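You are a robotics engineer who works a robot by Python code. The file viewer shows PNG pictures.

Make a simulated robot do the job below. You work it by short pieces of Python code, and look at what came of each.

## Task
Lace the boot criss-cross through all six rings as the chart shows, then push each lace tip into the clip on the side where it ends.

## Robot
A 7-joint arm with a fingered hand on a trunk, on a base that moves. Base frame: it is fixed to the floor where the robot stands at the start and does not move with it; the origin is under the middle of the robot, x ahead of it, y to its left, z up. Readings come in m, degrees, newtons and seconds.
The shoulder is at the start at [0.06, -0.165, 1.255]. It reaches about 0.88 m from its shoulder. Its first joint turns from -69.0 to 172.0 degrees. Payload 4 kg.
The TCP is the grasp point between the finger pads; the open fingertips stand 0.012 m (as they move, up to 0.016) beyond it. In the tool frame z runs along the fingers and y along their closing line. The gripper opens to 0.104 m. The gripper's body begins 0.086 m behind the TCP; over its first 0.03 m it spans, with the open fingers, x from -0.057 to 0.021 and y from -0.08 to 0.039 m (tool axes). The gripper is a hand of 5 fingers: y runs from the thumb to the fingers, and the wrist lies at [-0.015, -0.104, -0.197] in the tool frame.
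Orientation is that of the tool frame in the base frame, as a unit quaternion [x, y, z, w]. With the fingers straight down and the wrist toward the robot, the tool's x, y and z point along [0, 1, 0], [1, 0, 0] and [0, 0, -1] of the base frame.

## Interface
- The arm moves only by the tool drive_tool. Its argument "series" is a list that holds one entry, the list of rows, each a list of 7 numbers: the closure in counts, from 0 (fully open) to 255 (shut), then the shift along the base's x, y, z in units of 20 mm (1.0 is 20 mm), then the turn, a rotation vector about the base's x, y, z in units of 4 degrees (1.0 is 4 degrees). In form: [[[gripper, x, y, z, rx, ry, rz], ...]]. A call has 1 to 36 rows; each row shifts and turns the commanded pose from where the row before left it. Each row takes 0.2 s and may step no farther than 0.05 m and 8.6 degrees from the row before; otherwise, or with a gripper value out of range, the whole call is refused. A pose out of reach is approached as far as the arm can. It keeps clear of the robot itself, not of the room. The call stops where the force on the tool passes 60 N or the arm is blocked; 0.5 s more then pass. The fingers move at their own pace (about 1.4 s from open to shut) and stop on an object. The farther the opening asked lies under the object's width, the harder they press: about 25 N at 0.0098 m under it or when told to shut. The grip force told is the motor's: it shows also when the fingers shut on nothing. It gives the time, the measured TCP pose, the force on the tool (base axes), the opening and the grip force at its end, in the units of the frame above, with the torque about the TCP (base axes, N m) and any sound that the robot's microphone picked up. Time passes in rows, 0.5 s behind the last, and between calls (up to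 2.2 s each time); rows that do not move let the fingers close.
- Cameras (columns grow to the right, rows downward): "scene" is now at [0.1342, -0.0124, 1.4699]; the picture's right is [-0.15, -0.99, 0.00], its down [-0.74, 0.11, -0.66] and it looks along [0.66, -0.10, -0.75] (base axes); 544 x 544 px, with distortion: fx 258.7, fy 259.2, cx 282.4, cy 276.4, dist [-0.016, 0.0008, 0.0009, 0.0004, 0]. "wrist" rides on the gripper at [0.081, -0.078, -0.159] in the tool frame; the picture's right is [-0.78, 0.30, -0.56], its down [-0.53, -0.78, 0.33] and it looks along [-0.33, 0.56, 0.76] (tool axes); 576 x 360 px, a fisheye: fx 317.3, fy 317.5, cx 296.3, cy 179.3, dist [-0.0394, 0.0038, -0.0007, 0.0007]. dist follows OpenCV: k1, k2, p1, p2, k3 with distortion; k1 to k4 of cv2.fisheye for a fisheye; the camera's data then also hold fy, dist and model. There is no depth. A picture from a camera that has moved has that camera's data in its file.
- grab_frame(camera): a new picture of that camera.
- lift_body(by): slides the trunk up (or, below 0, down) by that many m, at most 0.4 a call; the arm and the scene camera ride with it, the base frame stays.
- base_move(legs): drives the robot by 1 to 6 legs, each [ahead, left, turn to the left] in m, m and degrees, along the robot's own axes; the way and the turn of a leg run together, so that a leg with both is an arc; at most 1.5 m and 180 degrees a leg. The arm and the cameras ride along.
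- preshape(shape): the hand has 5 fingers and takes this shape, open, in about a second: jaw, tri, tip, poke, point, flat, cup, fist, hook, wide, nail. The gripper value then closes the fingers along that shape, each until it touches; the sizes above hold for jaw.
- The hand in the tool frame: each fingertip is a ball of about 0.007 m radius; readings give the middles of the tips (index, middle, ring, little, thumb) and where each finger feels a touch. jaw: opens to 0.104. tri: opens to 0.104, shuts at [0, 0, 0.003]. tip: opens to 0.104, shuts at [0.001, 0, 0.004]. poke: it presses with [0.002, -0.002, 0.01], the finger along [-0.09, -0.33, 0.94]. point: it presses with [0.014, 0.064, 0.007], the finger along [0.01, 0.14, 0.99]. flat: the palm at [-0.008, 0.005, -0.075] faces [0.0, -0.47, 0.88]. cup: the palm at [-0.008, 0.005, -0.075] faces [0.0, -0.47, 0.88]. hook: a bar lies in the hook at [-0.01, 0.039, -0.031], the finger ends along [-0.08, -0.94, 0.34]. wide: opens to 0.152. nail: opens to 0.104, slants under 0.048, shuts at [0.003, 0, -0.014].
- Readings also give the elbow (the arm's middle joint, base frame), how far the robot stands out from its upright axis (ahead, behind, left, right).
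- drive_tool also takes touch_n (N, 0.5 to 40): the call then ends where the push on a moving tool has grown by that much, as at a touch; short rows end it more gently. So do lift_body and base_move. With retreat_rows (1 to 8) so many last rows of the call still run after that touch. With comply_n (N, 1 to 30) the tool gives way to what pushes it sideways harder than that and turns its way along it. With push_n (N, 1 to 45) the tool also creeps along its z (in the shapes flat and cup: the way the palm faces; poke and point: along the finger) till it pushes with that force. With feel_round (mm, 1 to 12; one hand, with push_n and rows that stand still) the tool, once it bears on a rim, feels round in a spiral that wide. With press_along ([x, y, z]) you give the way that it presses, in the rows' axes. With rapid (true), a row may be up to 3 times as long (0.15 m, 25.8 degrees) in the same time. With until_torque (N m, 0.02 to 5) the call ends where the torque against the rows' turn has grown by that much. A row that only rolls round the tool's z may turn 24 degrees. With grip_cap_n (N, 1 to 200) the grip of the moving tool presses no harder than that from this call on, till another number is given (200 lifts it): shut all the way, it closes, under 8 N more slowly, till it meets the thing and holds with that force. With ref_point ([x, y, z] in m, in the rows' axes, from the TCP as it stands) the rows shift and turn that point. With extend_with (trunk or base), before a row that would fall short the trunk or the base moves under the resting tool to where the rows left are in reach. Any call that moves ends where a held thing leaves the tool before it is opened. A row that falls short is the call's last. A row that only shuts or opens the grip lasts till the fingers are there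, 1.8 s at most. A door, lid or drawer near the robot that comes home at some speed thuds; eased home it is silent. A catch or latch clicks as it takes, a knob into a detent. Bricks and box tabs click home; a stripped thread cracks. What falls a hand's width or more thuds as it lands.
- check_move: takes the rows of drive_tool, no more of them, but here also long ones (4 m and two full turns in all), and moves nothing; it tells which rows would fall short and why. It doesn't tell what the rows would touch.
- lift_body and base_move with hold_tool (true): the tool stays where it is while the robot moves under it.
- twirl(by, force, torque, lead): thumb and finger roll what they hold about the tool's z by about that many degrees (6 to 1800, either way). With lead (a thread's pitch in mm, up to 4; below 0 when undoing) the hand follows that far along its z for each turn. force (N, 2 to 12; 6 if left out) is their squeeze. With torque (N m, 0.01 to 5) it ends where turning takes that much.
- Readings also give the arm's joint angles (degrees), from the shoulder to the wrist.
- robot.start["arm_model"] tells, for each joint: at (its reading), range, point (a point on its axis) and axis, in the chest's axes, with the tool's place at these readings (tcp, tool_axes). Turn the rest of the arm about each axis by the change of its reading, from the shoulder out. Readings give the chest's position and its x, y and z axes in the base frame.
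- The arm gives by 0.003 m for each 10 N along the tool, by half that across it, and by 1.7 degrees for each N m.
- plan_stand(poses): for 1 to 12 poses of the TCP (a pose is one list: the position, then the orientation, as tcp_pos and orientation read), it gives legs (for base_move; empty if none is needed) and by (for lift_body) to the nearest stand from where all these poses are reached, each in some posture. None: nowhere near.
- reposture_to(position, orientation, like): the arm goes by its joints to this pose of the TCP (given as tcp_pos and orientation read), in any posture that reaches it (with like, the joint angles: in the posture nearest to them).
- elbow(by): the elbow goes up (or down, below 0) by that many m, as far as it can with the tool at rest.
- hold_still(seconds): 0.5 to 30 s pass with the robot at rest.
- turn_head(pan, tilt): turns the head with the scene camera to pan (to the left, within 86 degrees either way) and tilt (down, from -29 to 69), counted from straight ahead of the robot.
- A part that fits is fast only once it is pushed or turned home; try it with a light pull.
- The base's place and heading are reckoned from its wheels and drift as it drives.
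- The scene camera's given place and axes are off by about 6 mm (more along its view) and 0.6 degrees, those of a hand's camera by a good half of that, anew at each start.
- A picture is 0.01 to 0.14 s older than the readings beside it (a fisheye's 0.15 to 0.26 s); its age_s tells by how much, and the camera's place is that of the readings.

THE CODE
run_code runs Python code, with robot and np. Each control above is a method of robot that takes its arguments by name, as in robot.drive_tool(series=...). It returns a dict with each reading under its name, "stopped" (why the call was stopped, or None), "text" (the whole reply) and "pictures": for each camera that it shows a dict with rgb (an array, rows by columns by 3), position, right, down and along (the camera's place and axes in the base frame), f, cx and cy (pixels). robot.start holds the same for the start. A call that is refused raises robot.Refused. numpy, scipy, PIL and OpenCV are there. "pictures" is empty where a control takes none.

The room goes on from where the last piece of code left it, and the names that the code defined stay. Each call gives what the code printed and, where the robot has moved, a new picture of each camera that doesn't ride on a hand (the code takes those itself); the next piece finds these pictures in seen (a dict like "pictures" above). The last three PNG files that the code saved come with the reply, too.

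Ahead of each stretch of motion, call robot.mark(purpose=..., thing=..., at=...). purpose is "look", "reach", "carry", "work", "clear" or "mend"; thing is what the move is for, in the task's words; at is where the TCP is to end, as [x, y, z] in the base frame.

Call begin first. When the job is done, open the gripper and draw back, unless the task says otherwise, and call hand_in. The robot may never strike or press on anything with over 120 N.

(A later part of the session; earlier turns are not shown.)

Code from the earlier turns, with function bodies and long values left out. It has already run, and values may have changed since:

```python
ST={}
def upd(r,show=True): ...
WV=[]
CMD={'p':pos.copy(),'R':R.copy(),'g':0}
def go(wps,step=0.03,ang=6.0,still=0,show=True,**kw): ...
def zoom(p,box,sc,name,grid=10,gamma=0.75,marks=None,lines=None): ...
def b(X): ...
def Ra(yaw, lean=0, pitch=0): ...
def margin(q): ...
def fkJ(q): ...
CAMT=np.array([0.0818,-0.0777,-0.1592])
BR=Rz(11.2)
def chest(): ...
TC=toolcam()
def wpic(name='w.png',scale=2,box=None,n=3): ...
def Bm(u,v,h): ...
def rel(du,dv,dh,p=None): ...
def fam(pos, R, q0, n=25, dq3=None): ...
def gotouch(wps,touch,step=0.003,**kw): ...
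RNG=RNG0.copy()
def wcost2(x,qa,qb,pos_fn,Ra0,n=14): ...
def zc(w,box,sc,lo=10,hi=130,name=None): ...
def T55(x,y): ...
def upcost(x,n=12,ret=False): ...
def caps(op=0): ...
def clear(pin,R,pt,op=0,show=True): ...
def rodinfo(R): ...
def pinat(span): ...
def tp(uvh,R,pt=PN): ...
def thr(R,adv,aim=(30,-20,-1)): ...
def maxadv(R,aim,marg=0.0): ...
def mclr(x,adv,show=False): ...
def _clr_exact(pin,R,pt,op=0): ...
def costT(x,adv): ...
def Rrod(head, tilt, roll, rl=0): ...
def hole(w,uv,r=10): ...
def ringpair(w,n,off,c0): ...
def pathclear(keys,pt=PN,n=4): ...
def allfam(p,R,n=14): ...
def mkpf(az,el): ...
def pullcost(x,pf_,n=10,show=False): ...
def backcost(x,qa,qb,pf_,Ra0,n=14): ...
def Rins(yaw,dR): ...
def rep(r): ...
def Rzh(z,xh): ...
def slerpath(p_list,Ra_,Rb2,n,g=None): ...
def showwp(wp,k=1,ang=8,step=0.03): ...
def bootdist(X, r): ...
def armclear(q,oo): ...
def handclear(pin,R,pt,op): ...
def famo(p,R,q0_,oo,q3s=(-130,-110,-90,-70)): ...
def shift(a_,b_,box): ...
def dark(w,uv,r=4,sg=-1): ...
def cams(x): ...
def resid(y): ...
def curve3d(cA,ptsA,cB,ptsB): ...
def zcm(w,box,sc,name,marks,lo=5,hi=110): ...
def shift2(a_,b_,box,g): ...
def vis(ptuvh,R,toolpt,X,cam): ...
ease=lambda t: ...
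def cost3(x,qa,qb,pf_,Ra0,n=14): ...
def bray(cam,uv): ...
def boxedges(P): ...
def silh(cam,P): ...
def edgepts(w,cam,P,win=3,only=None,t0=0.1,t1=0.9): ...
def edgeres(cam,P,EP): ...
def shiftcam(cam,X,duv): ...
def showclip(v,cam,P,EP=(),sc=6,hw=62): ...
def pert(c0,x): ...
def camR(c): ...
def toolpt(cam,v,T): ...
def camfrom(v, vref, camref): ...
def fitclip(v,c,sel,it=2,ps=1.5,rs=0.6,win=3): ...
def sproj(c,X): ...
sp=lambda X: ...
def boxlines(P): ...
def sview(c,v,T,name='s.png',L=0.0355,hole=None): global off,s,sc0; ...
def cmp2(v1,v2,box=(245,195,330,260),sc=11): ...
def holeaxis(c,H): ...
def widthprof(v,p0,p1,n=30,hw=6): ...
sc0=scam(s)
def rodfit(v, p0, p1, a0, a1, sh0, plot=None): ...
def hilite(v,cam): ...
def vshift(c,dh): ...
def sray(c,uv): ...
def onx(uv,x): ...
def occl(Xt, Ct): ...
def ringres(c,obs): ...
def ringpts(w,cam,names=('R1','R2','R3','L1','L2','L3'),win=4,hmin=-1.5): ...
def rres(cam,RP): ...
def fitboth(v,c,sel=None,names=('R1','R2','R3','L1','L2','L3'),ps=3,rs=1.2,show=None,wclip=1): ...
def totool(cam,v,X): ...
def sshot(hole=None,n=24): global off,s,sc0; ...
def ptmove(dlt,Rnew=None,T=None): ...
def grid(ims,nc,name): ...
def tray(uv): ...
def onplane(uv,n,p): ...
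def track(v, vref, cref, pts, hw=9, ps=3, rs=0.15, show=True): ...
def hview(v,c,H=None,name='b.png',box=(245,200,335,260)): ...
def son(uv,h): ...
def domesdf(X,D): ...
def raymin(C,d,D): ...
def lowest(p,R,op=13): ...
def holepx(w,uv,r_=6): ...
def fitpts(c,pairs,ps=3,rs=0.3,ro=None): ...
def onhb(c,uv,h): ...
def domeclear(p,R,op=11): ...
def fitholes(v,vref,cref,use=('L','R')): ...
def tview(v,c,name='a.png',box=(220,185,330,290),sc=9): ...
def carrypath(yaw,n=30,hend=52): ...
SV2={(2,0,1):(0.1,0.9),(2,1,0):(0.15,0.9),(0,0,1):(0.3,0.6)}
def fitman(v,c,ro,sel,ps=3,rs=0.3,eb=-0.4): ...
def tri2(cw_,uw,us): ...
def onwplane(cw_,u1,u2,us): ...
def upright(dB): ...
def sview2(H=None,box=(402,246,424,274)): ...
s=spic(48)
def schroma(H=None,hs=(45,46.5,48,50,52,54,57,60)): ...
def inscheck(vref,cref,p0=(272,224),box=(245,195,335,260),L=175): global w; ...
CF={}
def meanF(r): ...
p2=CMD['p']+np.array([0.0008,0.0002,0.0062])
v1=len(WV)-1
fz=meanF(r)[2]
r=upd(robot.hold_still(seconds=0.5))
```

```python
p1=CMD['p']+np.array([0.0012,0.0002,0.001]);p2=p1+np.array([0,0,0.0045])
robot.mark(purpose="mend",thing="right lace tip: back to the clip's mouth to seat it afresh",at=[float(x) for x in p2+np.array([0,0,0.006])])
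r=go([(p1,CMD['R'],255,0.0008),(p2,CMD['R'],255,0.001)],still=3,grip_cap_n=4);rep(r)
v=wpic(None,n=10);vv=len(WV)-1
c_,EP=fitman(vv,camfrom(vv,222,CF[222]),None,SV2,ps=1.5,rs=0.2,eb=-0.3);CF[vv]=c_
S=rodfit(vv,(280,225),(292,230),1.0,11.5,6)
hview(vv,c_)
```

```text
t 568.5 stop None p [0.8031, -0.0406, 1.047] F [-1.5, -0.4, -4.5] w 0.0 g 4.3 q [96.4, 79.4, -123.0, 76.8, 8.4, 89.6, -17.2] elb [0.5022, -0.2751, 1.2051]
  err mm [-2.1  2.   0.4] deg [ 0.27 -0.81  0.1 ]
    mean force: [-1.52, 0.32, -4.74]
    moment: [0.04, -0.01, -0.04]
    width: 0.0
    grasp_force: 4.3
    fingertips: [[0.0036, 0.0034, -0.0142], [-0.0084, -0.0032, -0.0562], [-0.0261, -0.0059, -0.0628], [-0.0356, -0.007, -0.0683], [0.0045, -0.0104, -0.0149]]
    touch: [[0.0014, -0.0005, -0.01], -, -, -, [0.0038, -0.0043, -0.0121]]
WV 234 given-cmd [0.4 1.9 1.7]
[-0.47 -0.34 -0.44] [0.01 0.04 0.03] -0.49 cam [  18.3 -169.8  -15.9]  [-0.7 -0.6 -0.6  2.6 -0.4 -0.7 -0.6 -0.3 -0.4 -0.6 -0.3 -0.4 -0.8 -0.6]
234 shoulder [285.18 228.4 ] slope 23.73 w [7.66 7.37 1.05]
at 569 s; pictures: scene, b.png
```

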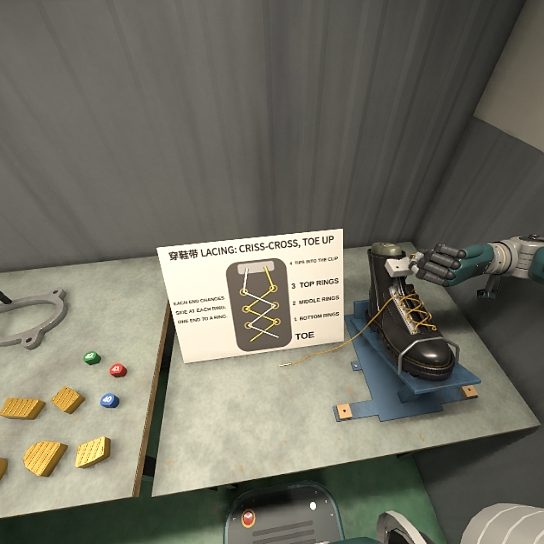

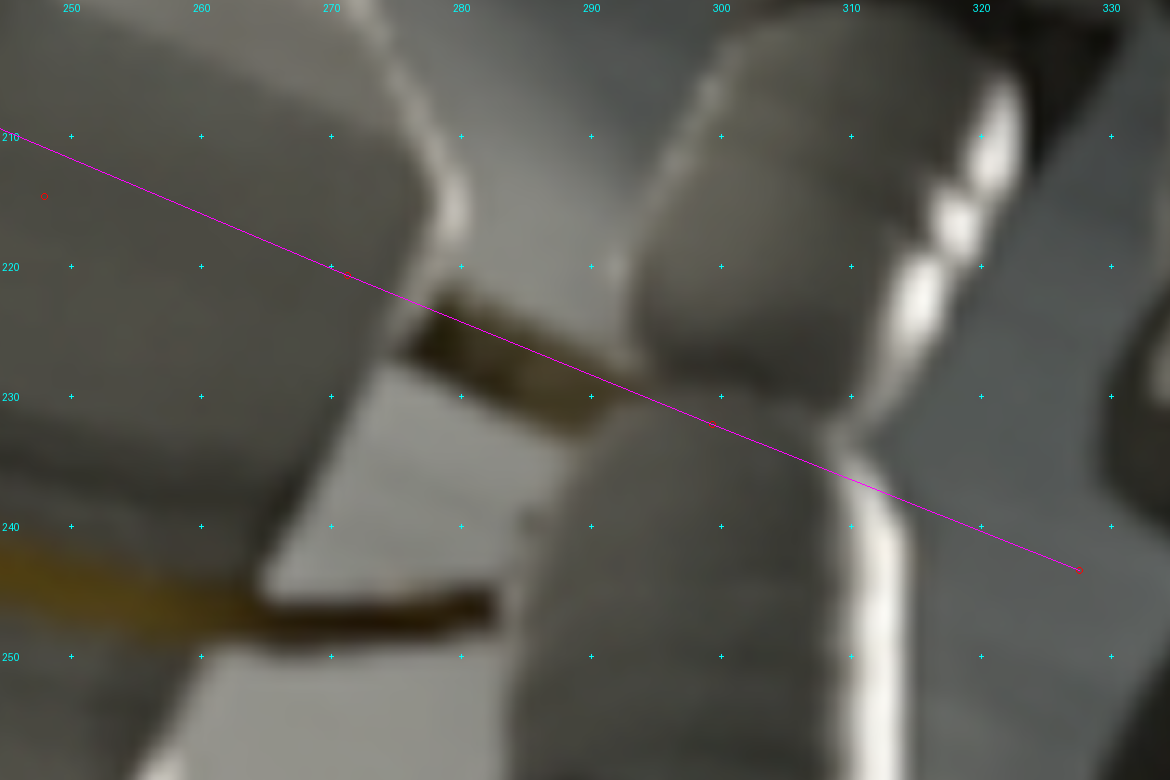

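```python
p1=CMD['p']+np.array([-0.0004,0.0,-0.0045])
robot.mark(purpose="work",thing="right lace tip into its clip",at=[float(x) for x in p1+np.array([0,0,-0.006])])
r=go([(p1,CMD['R'],255,0.0012)],still=3,grip_cap_n=4);rep(r)
v=wpic(None,n=8);v1=len(WV)-1
fm=meanF(r)
p2=CMD['p']+np.array([fm[0]*0.0004,fm[1]*0.0004,-0.0055])
r=go([(p2,CMD['R'],255,0.001)],still=3,grip_cap_n=12);rep(r)
v=wpic(None,n=8)
cmp2(v1,len(WV)-1,(255,195,335,265))
```

```text
t 570.0 stop None p [0.8039, -0.0406, 1.0444] F [-1.1, 0.2, 1.8] w 0.0 g 4.4 q [96.0, 79.2, -123.0, 76.6, 8.5, 89.7, -17.6] elb [0.5053, -0.271, 1.2052]
  err mm [-0.9  2.   2.3] deg [ 0.07 -0.65  0.  ]
    mean force: [-0.43, -0.21, 2.18]
    moment: [0.01, 0.01, 0.01]
    width: 0.0
    grasp_force: 4.4
    fingertips: [[0.004, 0.0055, -0.0145], [-0.0074, -0.0034, -0.0549], [-0.0261, -0.0059, -0.0628], [-0.0356, -0.007, -0.0683], [0.0017, -0.0096, -0.0157]]
    touch: [[0.002, -0.0021, -0.0103], -, -, -, [0.0021, -0.0035, -0.0115]]
WV 235 given-cmd [-0.1  2.4  3.2]
t 572.3 stop None p [0.8049, -0.0389, 1.0409] F [-2.6, 0.3, 3.3] w 0.0 g 11.3 q [95.1, 78.7, -123.1, 76.0, 8.9, 89.9, -18.5] elb [0.5036, -0.2725, 1.2012]
  err mm [0.2 3.8 4.3] deg [ 0.07 -0.65  0.  ]
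    mean force: [-1.99, -0.09, 3.9]
    moment: [0.01, 0.07, -0.04]
    width: 0.0
    grasp_force: 11.3
    fingertips: [[0.0089, 0.0041, -0.0138], [-0.0074, -0.0034, -0.0549], [-0.0261, -0.0059, -0.0628], [-0.0371, -0.0069, -0.0681], [0.0023, -0.0088, -0.0158]]
    touch: [[0.0097, -0.0001, -0.0099], -, -, -, [0.0059, -0.0036, -0.0096]]
WV 236 given-cmd [1.1 3.3 4.7]
at 572 s; pictures: scene, b.png
```

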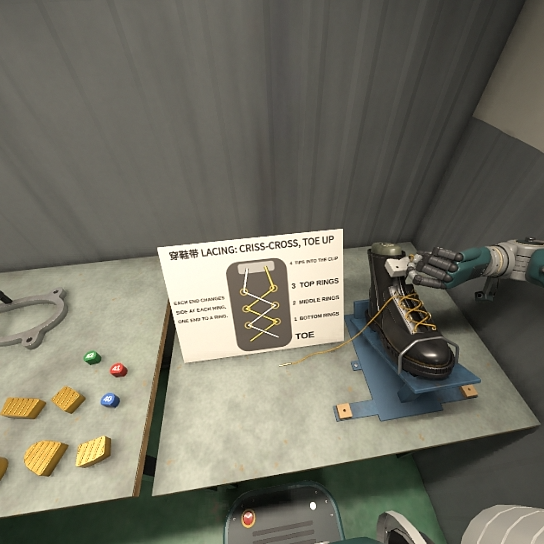

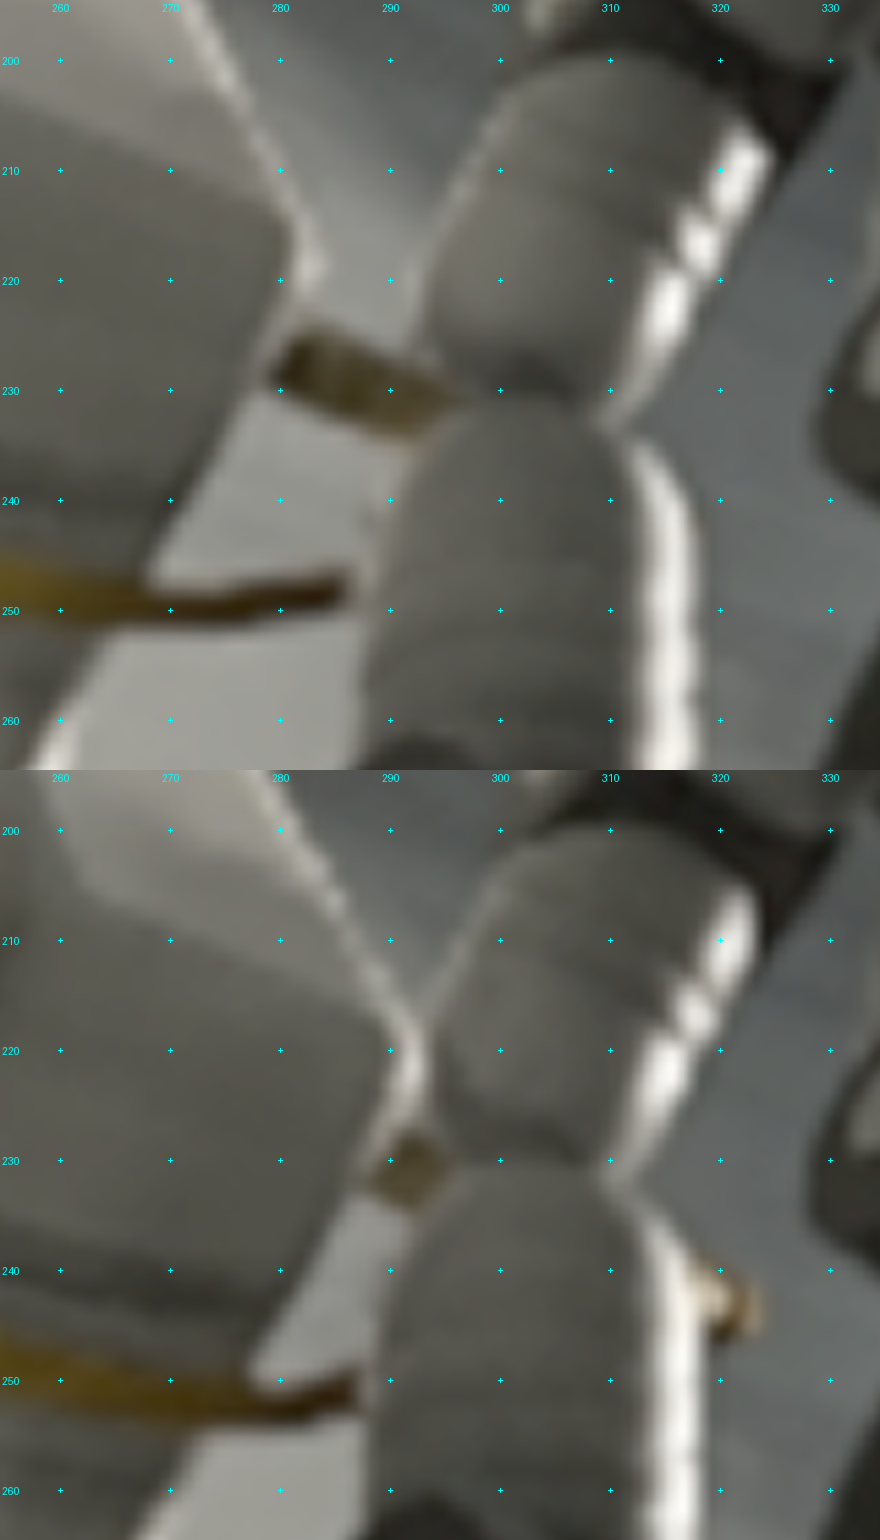

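```python
p1=CMD['p']+np.array([-0.0013,-0.0005,-0.0003]);p2=p1+np.array([0,0,-0.0038])
r=go([(p1,CMD['R'],255,0.0007),(p2,CMD['R'],255,0.0008)],still=3,grip_cap_n=14);rep(r)
v=wpic(None,n=8)
cmp2(236,len(WV)-1,(255,195,335,265))
```

```text
t 574.6 stop None p [0.8023, -0.0405, 1.0365] F [-0.2, -0.6, 3.5] w 0.0 g 14.5 q [94.5, 78.7, -123.0, 75.9, 8.9, 90.0, -19.1] elb [0.5067, -0.2715, 1.2047]
  err mm [-1.1  2.7  4. ] deg [ 0.07 -0.65  0.  ]
    mean force: [-0.03, -0.57, 3.87]
    moment: [-0.03, 0.04, 0.01]
    width: 0.0
    grasp_force: 14.5
    fingertips: [[0.0036, 0.0049, -0.0127], [-0.0081, -0.0025, -0.0576], [-0.0252, -0.0044, -0.0644], [-0.036, -0.0065, -0.0707], [0.0011, -0.0086, -0.015]]
    touch: [[0.002, -0.0013, -0.0102], -, -, -, [0.0024, -0.004, -0.0103]]
WV 237 given-cmd [1.6 1.6 3.3]
at 575 s; pictures: scene, b.png
```

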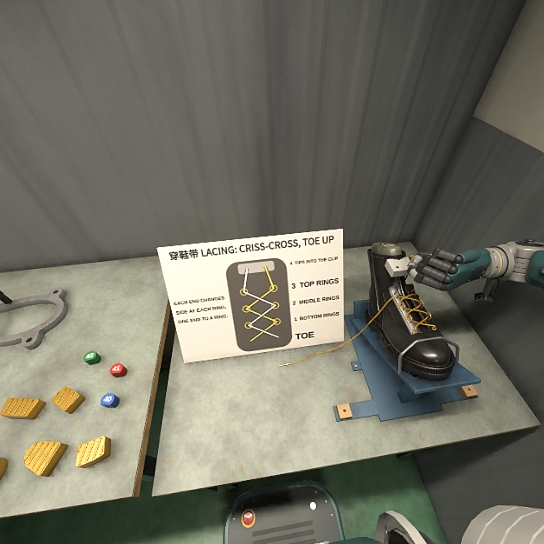

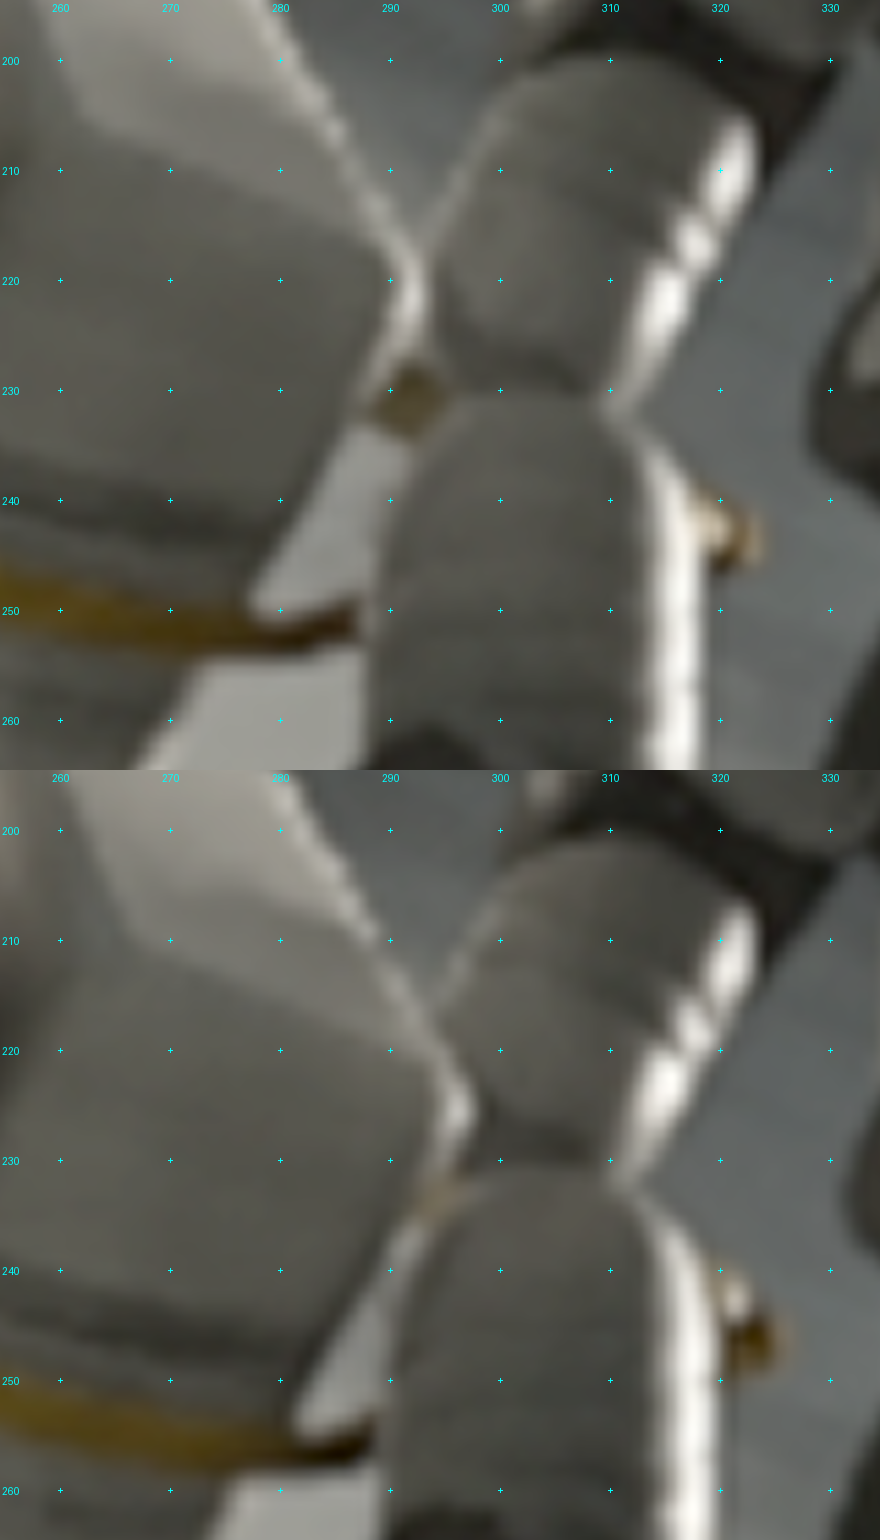

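```python
p2=CMD['p']+np.array([0,-0.0002,-0.0024])
r=go([(p2,CMD['R'],255,0.0008)],still=2,grip_cap_n=14);rep(r)
v=wpic(None,n=8);v1=len(WV)-1
p1=rel(0,0,2.6);p3=rel(0,0,7.5)
robot.mark(purpose="clear",thing="right lace tip in its clip",at=[float(x) for x in p3])
r=go([(p1,CMD['R'],255,0.0015),(p1,CMD['R'],226),(p1,CMD['R'],226),(p3,CMD['R'],222,0.0025)],still=1);rep(r)
v=wpic('w.png',n=10)
cmp2(227,len(WV)-1,(255,195,335,265))
```

```text
t 575.9 stop None p [0.8028, -0.0409, 1.0351] F [-0.2, -0.7, 6.4] w 0.0 g 13.9 q [94.2, 78.5, -123.0, 75.7, 9.0, 90.1, -19.3] elb [0.5047, -0.2717, 1.2013]
  err mm [-0.6  2.5  5. ] deg [ 0.25 -0.74  0.28]
    mean force: [-0.23, -0.46, 5.64]
    moment: [-0.07, 0.03, 0.05]
    width: 0.0
    grasp_force: 13.9
    fingertips: [[0.0036, 0.0049, -0.0127], [-0.0081, -0.0025, -0.0576], [-0.0252, -0.0044, -0.0644], [-0.036, -0.0065, -0.0707], [0.0011, -0.0086, -0.015]]
    touch: [[0.0031, -0.0009, -0.0095], -, -, -, [0.0022, -0.0044, -0.0096]]
WV 238 given-cmd [1.3 2.5 5.2]
t 579.0 stop None p [0.8035, -0.0425, 1.0387] F [0.1, 0.0, -0.2] w 0.0137 g 0.0 q [94.6, 79.0, -122.6, 76.2, 8.6, 89.9, -18.6] elb [0.5069, -0.2717, 1.2006]
  err mm [0.1 0.9 1.1] deg [ 0.15 -0.79 -0.  ]
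    moment: [0.02, -0.02, 0.0]
    width: 0.0137
    grasp_force: 0.0
    fingertips: [[0.004, 0.014, -0.0119], [-0.0087, -0.0045, -0.0466], [-0.0258, -0.0073, -0.0554], [-0.0356, -0.0085, -0.0623], [0.003, -0.0156, -0.0143]]
WV 239 given-cmd [0.8 1.3 1.8]
at 579 s; pictures: scene, w.png, b.png
```

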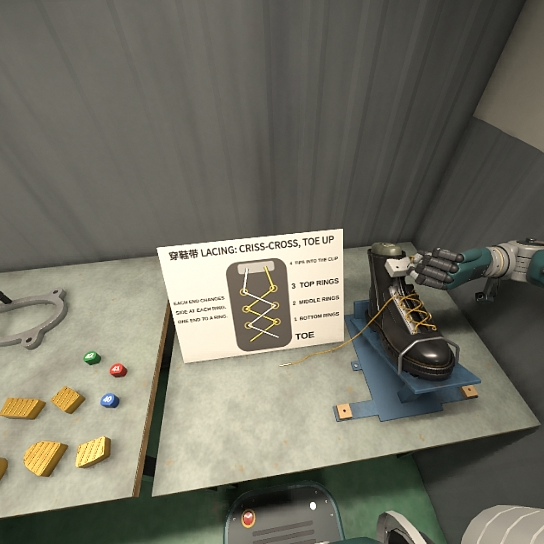

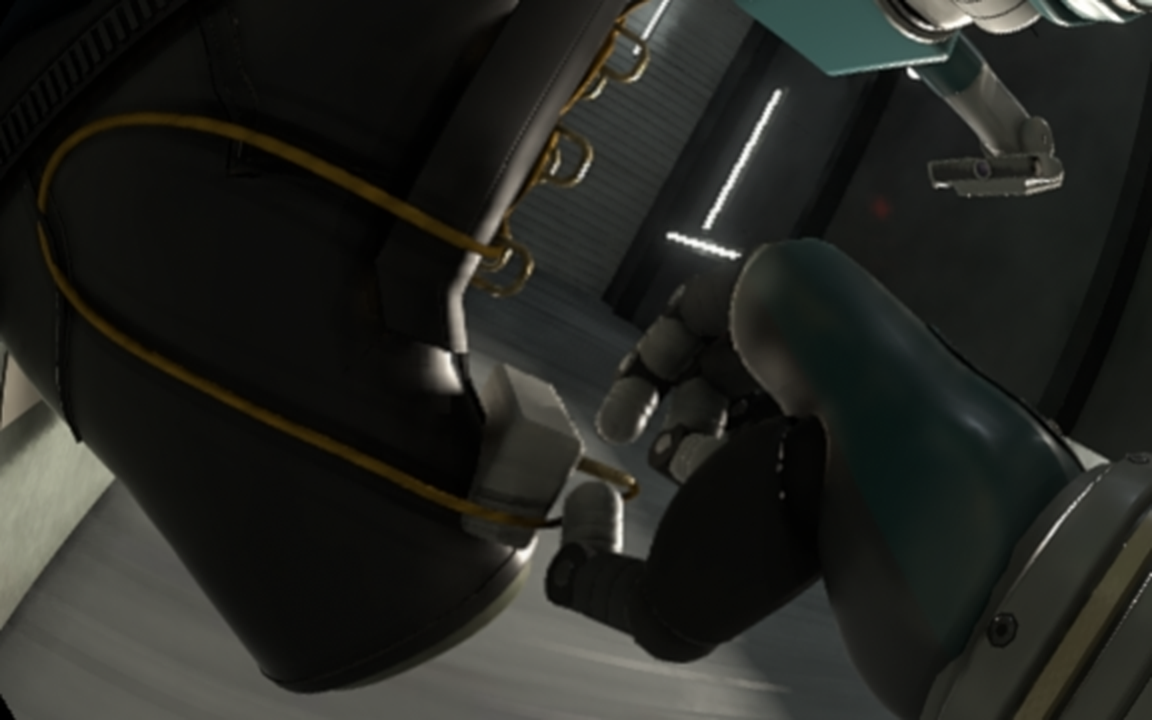

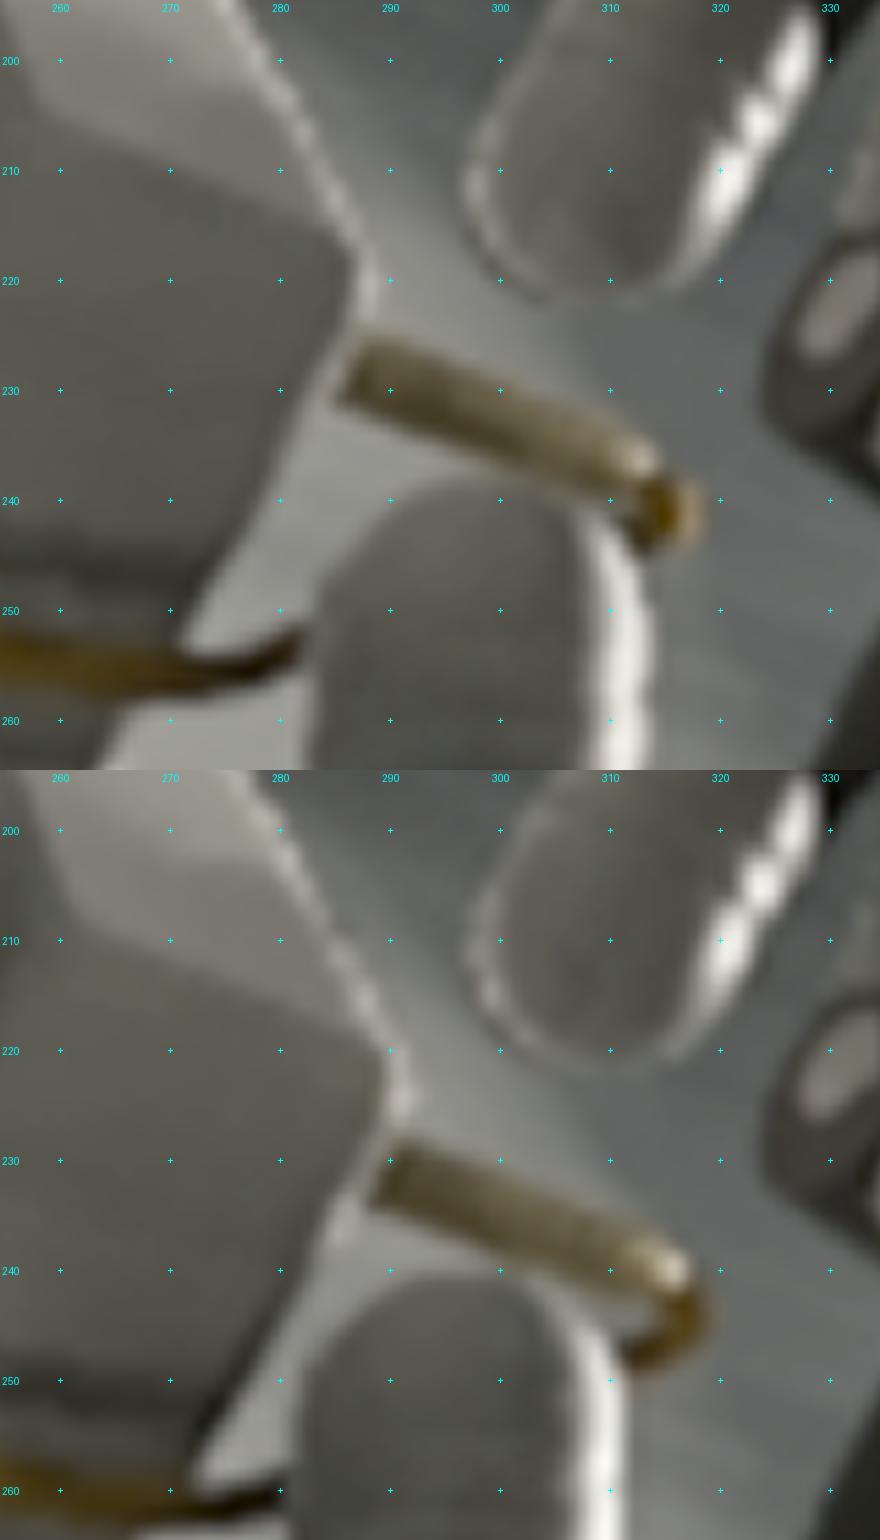

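```python
sshot()
zoom(s,(260,280,440,400),7,'s.png',gamma=1.0)
```

```text
off [-0.3703 -0.5065]
at 579 s; pictures: s.png
```

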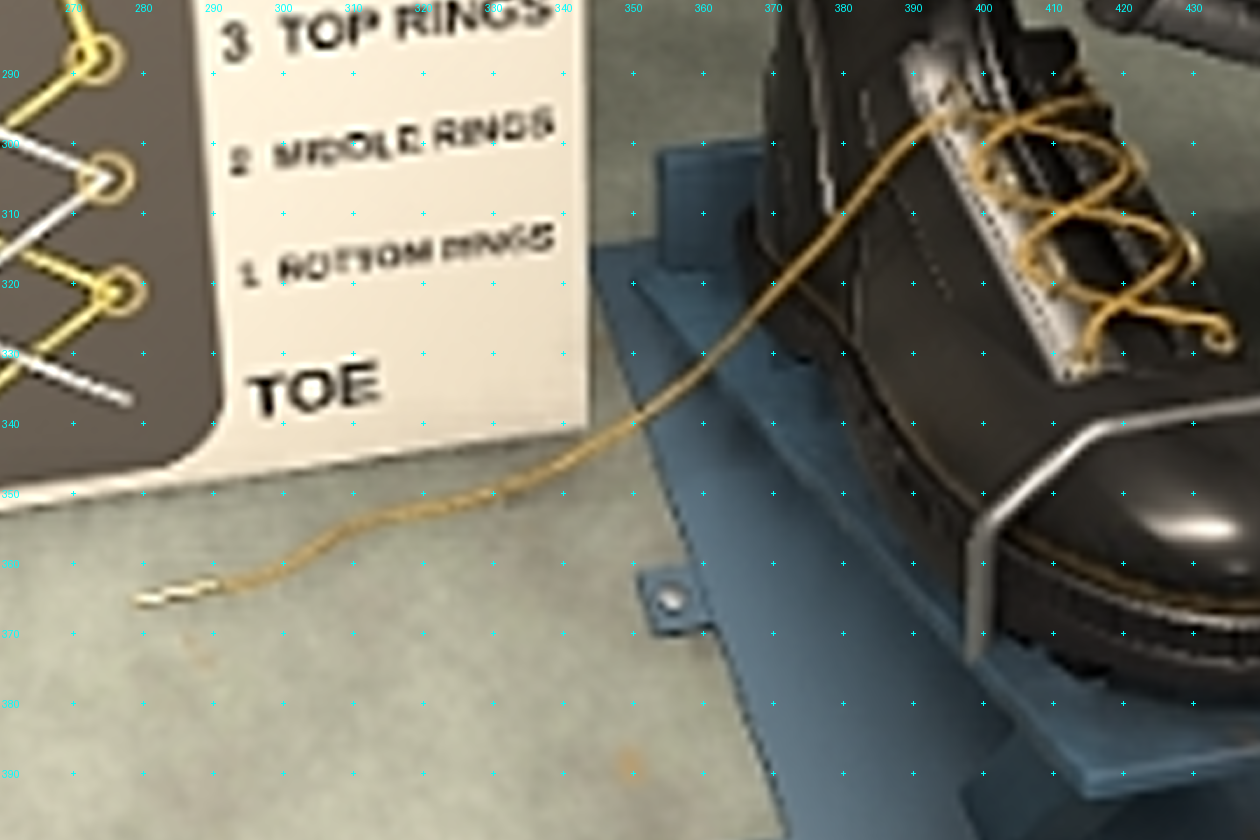

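```python
zoom(s,(272,352,306,376),30,'s.png',gamma=1.0,grid=2)
for nm,uv in (('point',(278.6,365.3)),('rear',(290.6,363.0)),('lace1',(300,361)),('lace2',(310,354.7)),('lace3',(330,350))):
    print(nm,np.round(son(uv,-204),1))
for uv in ((343.7,340.8),(260,353),(185,362.5)): print('chart',np.round(son(uv,-206),1))
for k in range(185,212):
    print(k,np.round(b(WV[k]['tcp'])),np.round(-WV[k]['R'][2],2),np.round(BR.T@WV[k]['R'][:,0],2),np.round(BR.T@WV[k]['R'][:,2],2))
```

```text
point [  -5.2  283.  -204. ]
rear [  -3.6  251.6 -204. ]
lace1 [  -1.7  226.6 -204. ]
lace2 [  11.5  197.4 -204. ]
lace3 [  16.9  141.9 -204. ]
chart [  38.6   97.3 -206. ]
chart [  35.7  327.7 -206. ]
chart [  36.8  523.9 -206. ]
185 [77. -7. 60.] [1.   0.04 0.05] [-0.03 -0.05 -1.  ] [ 0.96  0.28 -0.05]
186 [78. -7. 66.] [ 0.95 -0.13  0.3 ] [-0.32  0.04 -0.95] [ 0.91  0.29 -0.3 ]
187 [78. -7. 66.] [ 0.95 -0.13  0.3 ] [-0.32  0.04 -0.95] [ 0.91  0.29 -0.3 ]
188 [ 78. -11.  62.] [ 0.95 -0.13  0.3 ] [-0.32  0.04 -0.95] [ 0.91  0.29 -0.3 ]
189 [ 78. -10.  58.] [ 0.95 -0.13  0.3 ] [-0.32  0.04 -0.95] [ 0.91  0.29 -0.3 ]
190 [ 78. -10.  58.] [ 0.95 -0.13  0.3 ] [-0.32  0.04 -0.95] [ 0.91  0.29 -0.3 ]
191 [ 78. -10.  59.] [ 0.95 -0.13  0.3 ] [-0.32  0.04 -0.95] [ 0.91  0.29 -0.3 ]
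192 [ 78. -10.  59.] [ 0.95 -0.13  0.3 ] [-0.32  0.04 -0.95] [ 0.91  0.29 -0.3 ]
193 [ 82. -15.  61.] [ 0.01 -0.    1.  ] [ 0.36  0.93 -0.01] [ 0.   -0.01 -1.  ]
194 [ 86. -18.  44.] [0.01 0.   1.  ] [ 0.3   0.95 -0.01] [-0. -0. -1.]
195 [ 87. -18.  34.] [0.01 0.   1.  ] [ 0.3   0.95 -0.01] [-0. -0. -1.]
196 [ 74. -17.  33.] [ 0. -0.  1.] [ 0.13  0.99 -0.  ] [ 0. -0. -1.]
197 [ 74. -18.  33.] [ 0. -0.  1.] [ 0.13  0.99 -0.  ] [ 0. -0. -1.]
198 [ 73. -18.  42.] [ 0. -0.  1.] [ 0.13  0.99 -0.  ] [ 0. -0. -1.]
199 [ 73. -18.  42.] [ 0. -0.  1.] [ 0.13  0.99 -0.  ] [ 0. -0. -1.]
200 [73. -5. 84.] [ 1.   -0.02 -0.01] [-0.01  0.02 -1.  ] [0.67 0.75 0.01]
201 [73. -7. 76.] [ 0.99 -0.12  0.08] [-0.15  0.02 -0.99] [ 0.66  0.74 -0.08]
202 [73. -7. 71.] [ 0.99 -0.12  0.08] [-0.15  0.02 -0.99] [ 0.66  0.74 -0.08]
203 [73. -7. 69.] [ 0.99 -0.12  0.08] [-0.15  0.02 -0.99] [ 0.66  0.74 -0.08]
204 [73. -5. 64.] [ 0.99 -0.12  0.08] [-0.15  0.02 -0.99] [ 0.66  0.74 -0.08]
205 [75. -5. 65.] [ 0.99 -0.12  0.08] [-0.15  0.02 -0.99] [ 0.66  0.74 -0.08]
206 [73. -6. 61.] [ 0.99 -0.12  0.08] [-0.15  0.02 -0.99] [ 0.66  0.74 -0.08]
207 [73. -5. 59.] [ 0.99 -0.12  0.08] [-0.15  0.02 -0.99] [ 0.66  0.74 -0.08]
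208 [77. -0. 63.] [ 0.99 -0.12  0.08] [-0.15  0.02 -0.99] [ 0.66  0.74 -0.08]
209 [78. -1. 63.] [ 0.99 -0.12  0.08] [-0.15  0.02 -0.99] [ 0.66  0.74 -0.08]
210 [75. -4. 57.] [ 0.99 -0.13  0.08] [-0.15  0.02 -0.99] [ 0.66  0.74 -0.08]
211 [77. -2. 59.] [ 0.99 -0.12  0.08] [-0.15  0.02 -0.99] [ 0.66  0.74 -0.08]
at 579 s; pictures: s.png
```

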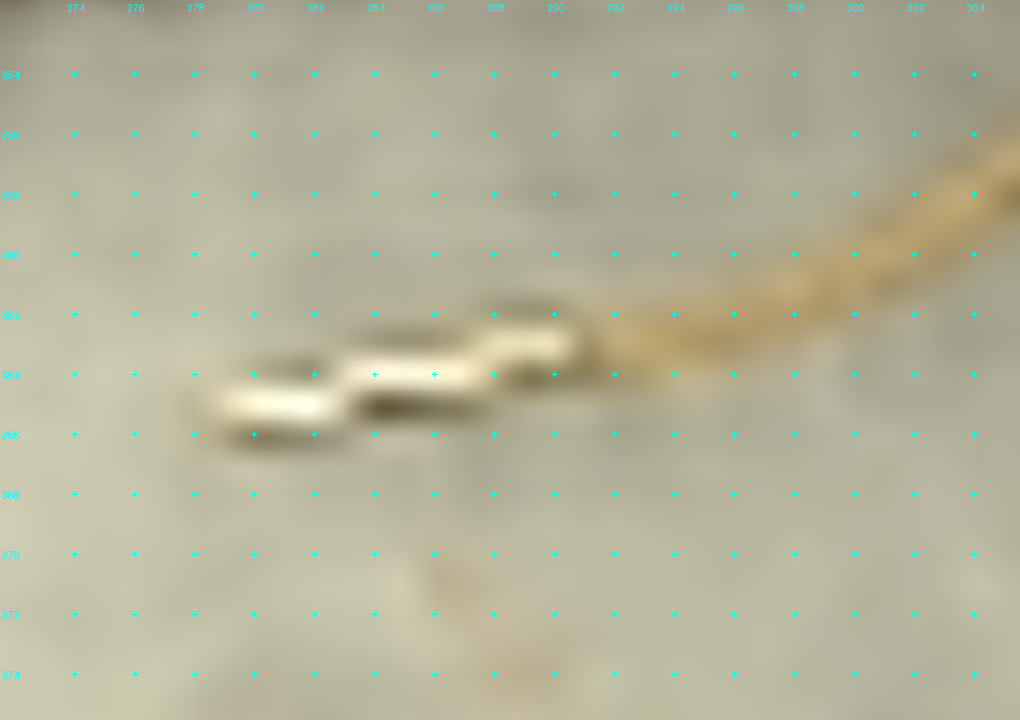

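```python
o,Rb_=chest()
# chart plane from its four corners (constant width)
A0=son((343.7,340.8),-206);A1=son((184.5,362.5),-206)
def rayb(uv):
    C,d=sray(sc0,uv);return b(C),d@BR
for uv,A in (((342.6,229.3),A0),((157.2,246.8),A1)):
    C,d=rayb(uv);print(np.round(A,1),[np.round(C+d*t) for t in (520,560,600,640)], 'same v:',np.round(C+d*(A[1]-C[1])/d[1],1))
print(ST['r']['trunk travel left (down, up)'],np.round(b(o+Rb_@fkJ(ST['q'])[3][1])))
print(RNG)
for k in (170,171,172,173,174,175,176,177,178,179,180):
    print(k,np.round(b(WV[k]['tcp'])),np.round(-WV[k]['R'][2],2),np.round(BR.T@WV[k]['R'][:,0],2),WV[k]['tips'][0],WV[k]['tips'][4])
```

```text
[  38.6   97.3 -206. ] [array([105., 138., 129.]), array([135., 125., 105.]), array([164., 112.,  81.]), array([193.,  99.,  57.])] same v: [196.7  97.3  53.4]
[  36.9  525.2 -206. ] [array([103., 484., 133.]), array([132., 498., 109.]), array([161., 511.,  85.]), array([190., 525.,  61.])] same v: [189.7 525.2  60.7]
[-0.701, 0.209] [-347.  152.  218.]
[[ -66.  170.]
 [ -23.  147.]
 [-147.  147.]
 [   2.  144.]
 [-164.  164.]
 [-115.  115.]
 [-172.  172.]]
170 [  52. -120. -213.] [0.09 0.03 1.  ] [-0.04 -1.   -0.09] [0.004, 0.0048, -0.0139] [0.0019, -0.0084, -0.0154]
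171 [  30. -165. -208.] [-0.04  0.03  1.  ] [-0.04 -1.    0.04] [0.004, 0.0048, -0.0139] [0.0019, -0.0084, -0.0154]
172 [  29. -143. -207.] [-0.05  0.03  1.  ] [-0.04 -1.    0.05] [0.0028, 0.013, -0.0131] [0.0018, -0.0127, -0.0157]
173 [  29. -140. -214.] [-0.04  0.03  1.  ] [-0.04 -1.    0.04] [0.0031, 0.014, -0.014] [0.0018, -0.0127, -0.0157]
174 [  30. -140. -214.] [-0.04  0.03  1.  ] [-0.04 -1.    0.04] [0.0038, 0.0059, -0.0142] [0.0021, -0.0089, -0.015]
175 [  30. -140. -174.] [-0.04  0.03  1.  ] [-0.04 -1.    0.04] [0.0038, 0.0059, -0.0142] [0.0021, -0.0089, -0.015]
176 [ 36. -71.  68.] [0.89 0.3  0.34] [-0.28 -0.35 -0.89] [0.0038, 0.0059, -0.0142] [0.0021, -0.0089, -0.015]
177 [ 78.  -9. 102.] [1.   0.04 0.05] [-0.03 -0.05 -1.  ] [0.0038, 0.0059, -0.0142] [0.0021, -0.0089, -0.015]
178 [77. -7. 77.] [1.   0.04 0.05] [-0.03 -0.05 -1.  ] [0.0038, 0.0059, -0.0142] [0.0021, -0.0089, -0.015]
179 [75. -8. 65.] [1.   0.04 0.05] [-0.03 -0.05 -1.  ] [0.0038, 0.0059, -0.0142] [0.0021, -0.0089, -0.015]
180 [76. -8. 65.] [1.   0.04 0.05] [-0.03 -0.05 -1.  ] [0.0038, 0.0059, -0.0142] [0.0021, -0.0089, -0.015]
at 579 s; pictures: none, as the robot has not moved
```

```python
def chartdist(X,r_):
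    u,v,h=X;a=np.radians(31);t=(u-37)*np.sin(a)+(h+206)*np.cos(a);f=(u-37)*np.cos(a)-(h+206)*np.sin(a)
    d=np.maximum(np.array([0,97,0])-np.array([t,v,f]),np.array([t,v,f])-np.array([307,525,6]));return np.linalg.norm(np.maximum(d,0))+min(d.max(),0)-r_
def segd(X,A,B):
    t=np.clip((X-A)@(B-A)/((B-A)@(B-A)),0,1);return np.linalg.norm(X-A-t*(B-A))
def allclear(q,oo,op=13):
    p,R,J,P=fkJ(q);Pw=[b(oo+Rb_@x) for x in P];p=oo+Rb_@p;R=Rb_@R
    S=[('fore',Pw[3]+(Pw[5]-Pw[3])*t,48) for t in np.linspace(0,1,10)]+[('upper',Pw[1]+(Pw[3]-Pw[1])*t,55) for t in np.linspace(0.3,1,6)]
    S+=[('cam',b(p+R@(CAMT+d_)),20) for d_ in (np.zeros(3),TC['right']*0.015,-TC['right']*0.015,-TC['along']*0.015)]
    S+=[('palm',b(p+R@np.array([x,y_,z])/1000),12) for x in (-46,9) for y_ in (-25,28) for z in (-90,-130)]
    F=[(n_,b(p+R@c_/1000),r_) for n_,c_,r_ in caps(op)]
    out={}
    out['boot']=min((round(bootdist(X,r_)),n_) for n_,X,r_ in S)
    out['chart']=min((round(chartdist(X,r_)),n_) for n_,X,r_ in S+F)
    out['fing']=lowest(p,R,op)
    out['A']=min((round(segd(X,np.array([70.5,-13.6,42]),np.array([72,-13.6,66]))-r_-3),n_) for n_,X,r_ in F)
    out['table']=min((round(X[2]-r_+206),n_) for n_,X,r_ in S)
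    return out
for lift in (0,0.08,0.165,0.2):
    oo=o+np.array([0,0,lift]);sv=ST['ch'].copy();ST['ch']=oo
    print('lift',lift)
    Rp=Ra(3,0,3);F=fam(Bm(-3.5,252,-213),Rp,[40,35,-100,94,-15,-62,110]);F.sort(key=lambda q:q[2])
    for q in F[::4]: print('  pick',np.round(q).astype(int),round(margin(q)),'elb',np.round(b(oo+Rb_@fkJ(q)[3][3])),allclear(q,oo))
    ST['ch']=sv
```

```text
lift 0
  pick [  88   29 -142  125   12  -71  129] 5 elb [-42.   2. 189.] {'boot': (67, 'fore'), 'chart': (8, 'index1'), 'fing': (np.float64(174.5), 'little1'), 'A': (274, 'little1'), 'table': (70, 'palm')}
  pick [  69   42 -118  125    8  -75  107] 19 elb [-102.  -60.  112.] {'boot': (15, 'fore'), 'chart': (8, 'index1'), 'fing': (np.float64(174.5), 'little1'), 'A': (274, 'little1'), 'table': (70, 'palm')}
  pick [ 46  46 -92 125   4 -77  88] 19 elb [-168.  -79.   43.] {'boot': (-17, 'fore'), 'chart': (8, 'index1'), 'fing': (np.float64(174.5), 'little1'), 'A': (274, 'little1'), 'table': (70, 'palm')}
  pick [ 22  43 -66 125   0 -78  70] 19 elb [-238.  -65.  -21.] {'boot': (-20, 'fore'), 'chart': (8, 'index1'), 'fing': (np.float64(174.5), 'little1'), 'A': (274, 'little1'), 'table': (70, 'palm')}
  pick [  3  31 -42 125  -5 -77  49] 19 elb [-318.  -12.  -79.] {'boot': (29, 'fore'), 'chart': (8, 'index1'), 'fing': (np.float64(174.5), 'little1'), 'A': (274, 'little1'), 'table': (70, 'palm')}
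  pick [-11  12 -23 125 -10 -74  24] 19 elb [-390.   92. -114.] {'boot': (84, 'fore'), 'chart': (8, 'index1'), 'fing': (np.float64(174.5), 'little1'), 'A': (274, 'little1'), 'table': (37, 'upper')}
  pick [-17 -12  -8 125 -13 -68  -3] 11 elb [-427.  227. -104.] {'boot': (119, 'fore'), 'chart': (8, 'index1'), 'fing': (np.float64(174.5), 'little1'), 'A': (274, 'little1'), 'table': (47, 'upper')}
lift 0.08
  pick [  78   23 -145  112    5  -68  135] 2 elb [-39.  31. 216.] {'boot': (83, 'fore'), 'chart': (8, 'index1'), 'fing': (np.float64(174.5), 'little1'), 'A': (274, 'little1'), 'table': (70, 'palm')}
  pick [  61   37 -122  112    0  -69  112] 25 elb [-104.  -37.  153.] {'boot': (38, 'fore'), 'chart': (8, 'index1'), 'fing': (np.float64(174.5), 'little1'), 'A': (274, 'little1'), 'table': (70, 'palm')}
  pick [ 40  43 -95 112  -4 -68  93] 32 elb [-178.  -62.   94.] {'boot': (11, 'fore'), 'chart': (8, 'index1'), 'fing': (np.float64(174.5), 'little1'), 'A': (274, 'little1'), 'table': (70, 'palm')}
  pick [ 18  40 -68 112  -8 -67  74] 32 elb [-255.  -51.   41.] {'boot': (8, 'fore'), 'chart': (8, 'index1'), 'fing': (np.float64(174.5), 'little1'), 'A': (274, 'little1'), 'table': (70, 'palm')}
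  pick [ -1  29 -43 112 -11 -64  52] 32 elb [-337.   -1.   -6.] {'boot': (39, 'fore'), 'chart': (8, 'index1'), 'fing': (np.float64(174.5), 'little1'), 'A': (274, 'little1'), 'table': (70, 'palm')}
  pick [-14  11 -23 112 -12 -59  27] 32 elb [-407.   95.  -32.] {'boot': (86, 'fore'), 'chart': (8, 'index1'), 'fing': (np.float64(174.5), 'little1'), 'A': (274, 'little1'), 'table': (70, 'palm')}
  pick [-19 -11  -6 112 -11 -54  -1] 12 elb [-437.  217.  -23.] {'boot': (117, 'fore'), 'chart': (8, 'index1'), 'fing': (np.float64(174.5), 'little1'), 'A': (274, 'little1'), 'table': (70, 'palm')}
lift 0.165
  pick [  65   21 -143   96   -1  -63  136] 4 elb [-60.  45. 233.] {'boot': (89, 'fore'), 'chart': (8, 'index1'), 'fing': (np.float64(174.5), 'little1'), 'A': (274, 'little1'), 'table': (70, 'palm')}
  pick [  49   33 -117   96   -7  -61  114] 30 elb [-128.  -15.  183.] {'boot': (53, 'fore'), 'chart': (8, 'index1'), 'fing': (np.float64(174.5), 'little1'), 'A': (274, 'little1'), 'table': (70, 'palm')}
  pick [ 30  37 -90  96 -12 -58  94] 48 elb [-205.  -34.  135.] {'boot': (39, 'fore'), 'chart': (8, 'index1'), 'fing': (np.float64(174.5), 'little1'), 'A': (274, 'little1'), 'table': (70, 'palm')}
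  pick [ 10  33 -63  96 -16 -54  73] 48 elb [-285.  -16.   93.] {'boot': (40, 'fore'), 'chart': (8, 'index1'), 'fing': (np.float64(174.5), 'little1'), 'A': (274, 'little1'), 'table': (70, 'palm')}
  pick [ -6  21 -38  96 -17 -48  50] 44 elb [-362.   42.   61.] {'boot': (69, 'fore'), 'chart': (8, 'index1'), 'fing': (np.float64(174.5), 'little1'), 'A': (274, 'little1'), 'table': (70, 'palm')}
  pick [-15   4 -17  96 -15 -43  22] 27 elb [-414.  134.   50.] {'boot': (102, 'fore'), 'chart': (8, 'index1'), 'fing': (np.float64(174.5), 'little1'), 'A': (274, 'little1'), 'table': (70, 'palm')}
  pick [-17 -14   0  96  -9 -38  -7] 9 elb [-426.  236.   63.] {'boot': (120, 'fore'), 'chart': (8, 'index1'), 'fing': (np.float64(174.5), 'little1'), 'A': (274, 'little1'), 'table': (70, 'palm')}
lift 0.2
  pick [  61   18 -144   88   -2  -60  139] 3 elb [-67.  62. 246.] {'boot': (95, 'fore'), 'chart': (8, 'index1'), 'fing': (np.float64(174.5), 'little1'), 'A': (274, 'little1'), 'table': (70, 'palm')}
  pick [  46   30 -118   88  -10  -58  117] 29 elb [-132.    1.  201.] {'boot': (64, 'fore'), 'chart': (8, 'index1'), 'fing': (np.float64(174.5), 'little1'), 'A': (274, 'little1'), 'table': (70, 'palm')}
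  pick [ 28  34 -90  88 -15 -54  97] 56 elb [-209.  -18.  157.] {'boot': (51, 'fore'), 'chart': (8, 'index1'), 'fing': (np.float64(174.5), 'little1'), 'A': (274, 'little1'), 'table': (70, 'palm')}
  pick [  9  30 -63  88 -19 -49  76] 53 elb [-287.   -1.  120.] {'boot': (52, 'fore'), 'chart': (8, 'index1'), 'fing': (np.float64(174.5), 'little1'), 'A': (274, 'little1'), 'table': (70, 'palm')}
  pick [ -5  19 -38  88 -20 -43  52] 42 elb [-360.   55.   92.] {'boot': (76, 'fore'), 'chart': (8, 'index1'), 'fing': (np.float64(174.5), 'little1'), 'A': (274, 'little1'), 'table': (70, 'palm')}
  pick [-13   3 -17  88 -17 -37  24] 26 elb [-406.  140.   83.] {'boot': (104, 'fore'), 'chart': (8, 'index1'), 'fing': (np.float64(174.5), 'little1'), 'A': (274, 'little1'), 'table': (70, 'palm')}
  pick [-16 -13   1  88  -9 -32  -6] 10 elb [-416.  230.   94.] {'boot': (120, 'fore'), 'chart': (8, 'index1'), 'fing': (np.float64(174.5), 'little1'), 'A': (274, 'little1'), 'table': (70, 'palm')}
at 579 s; pictures: none, as the robot has not moved
```

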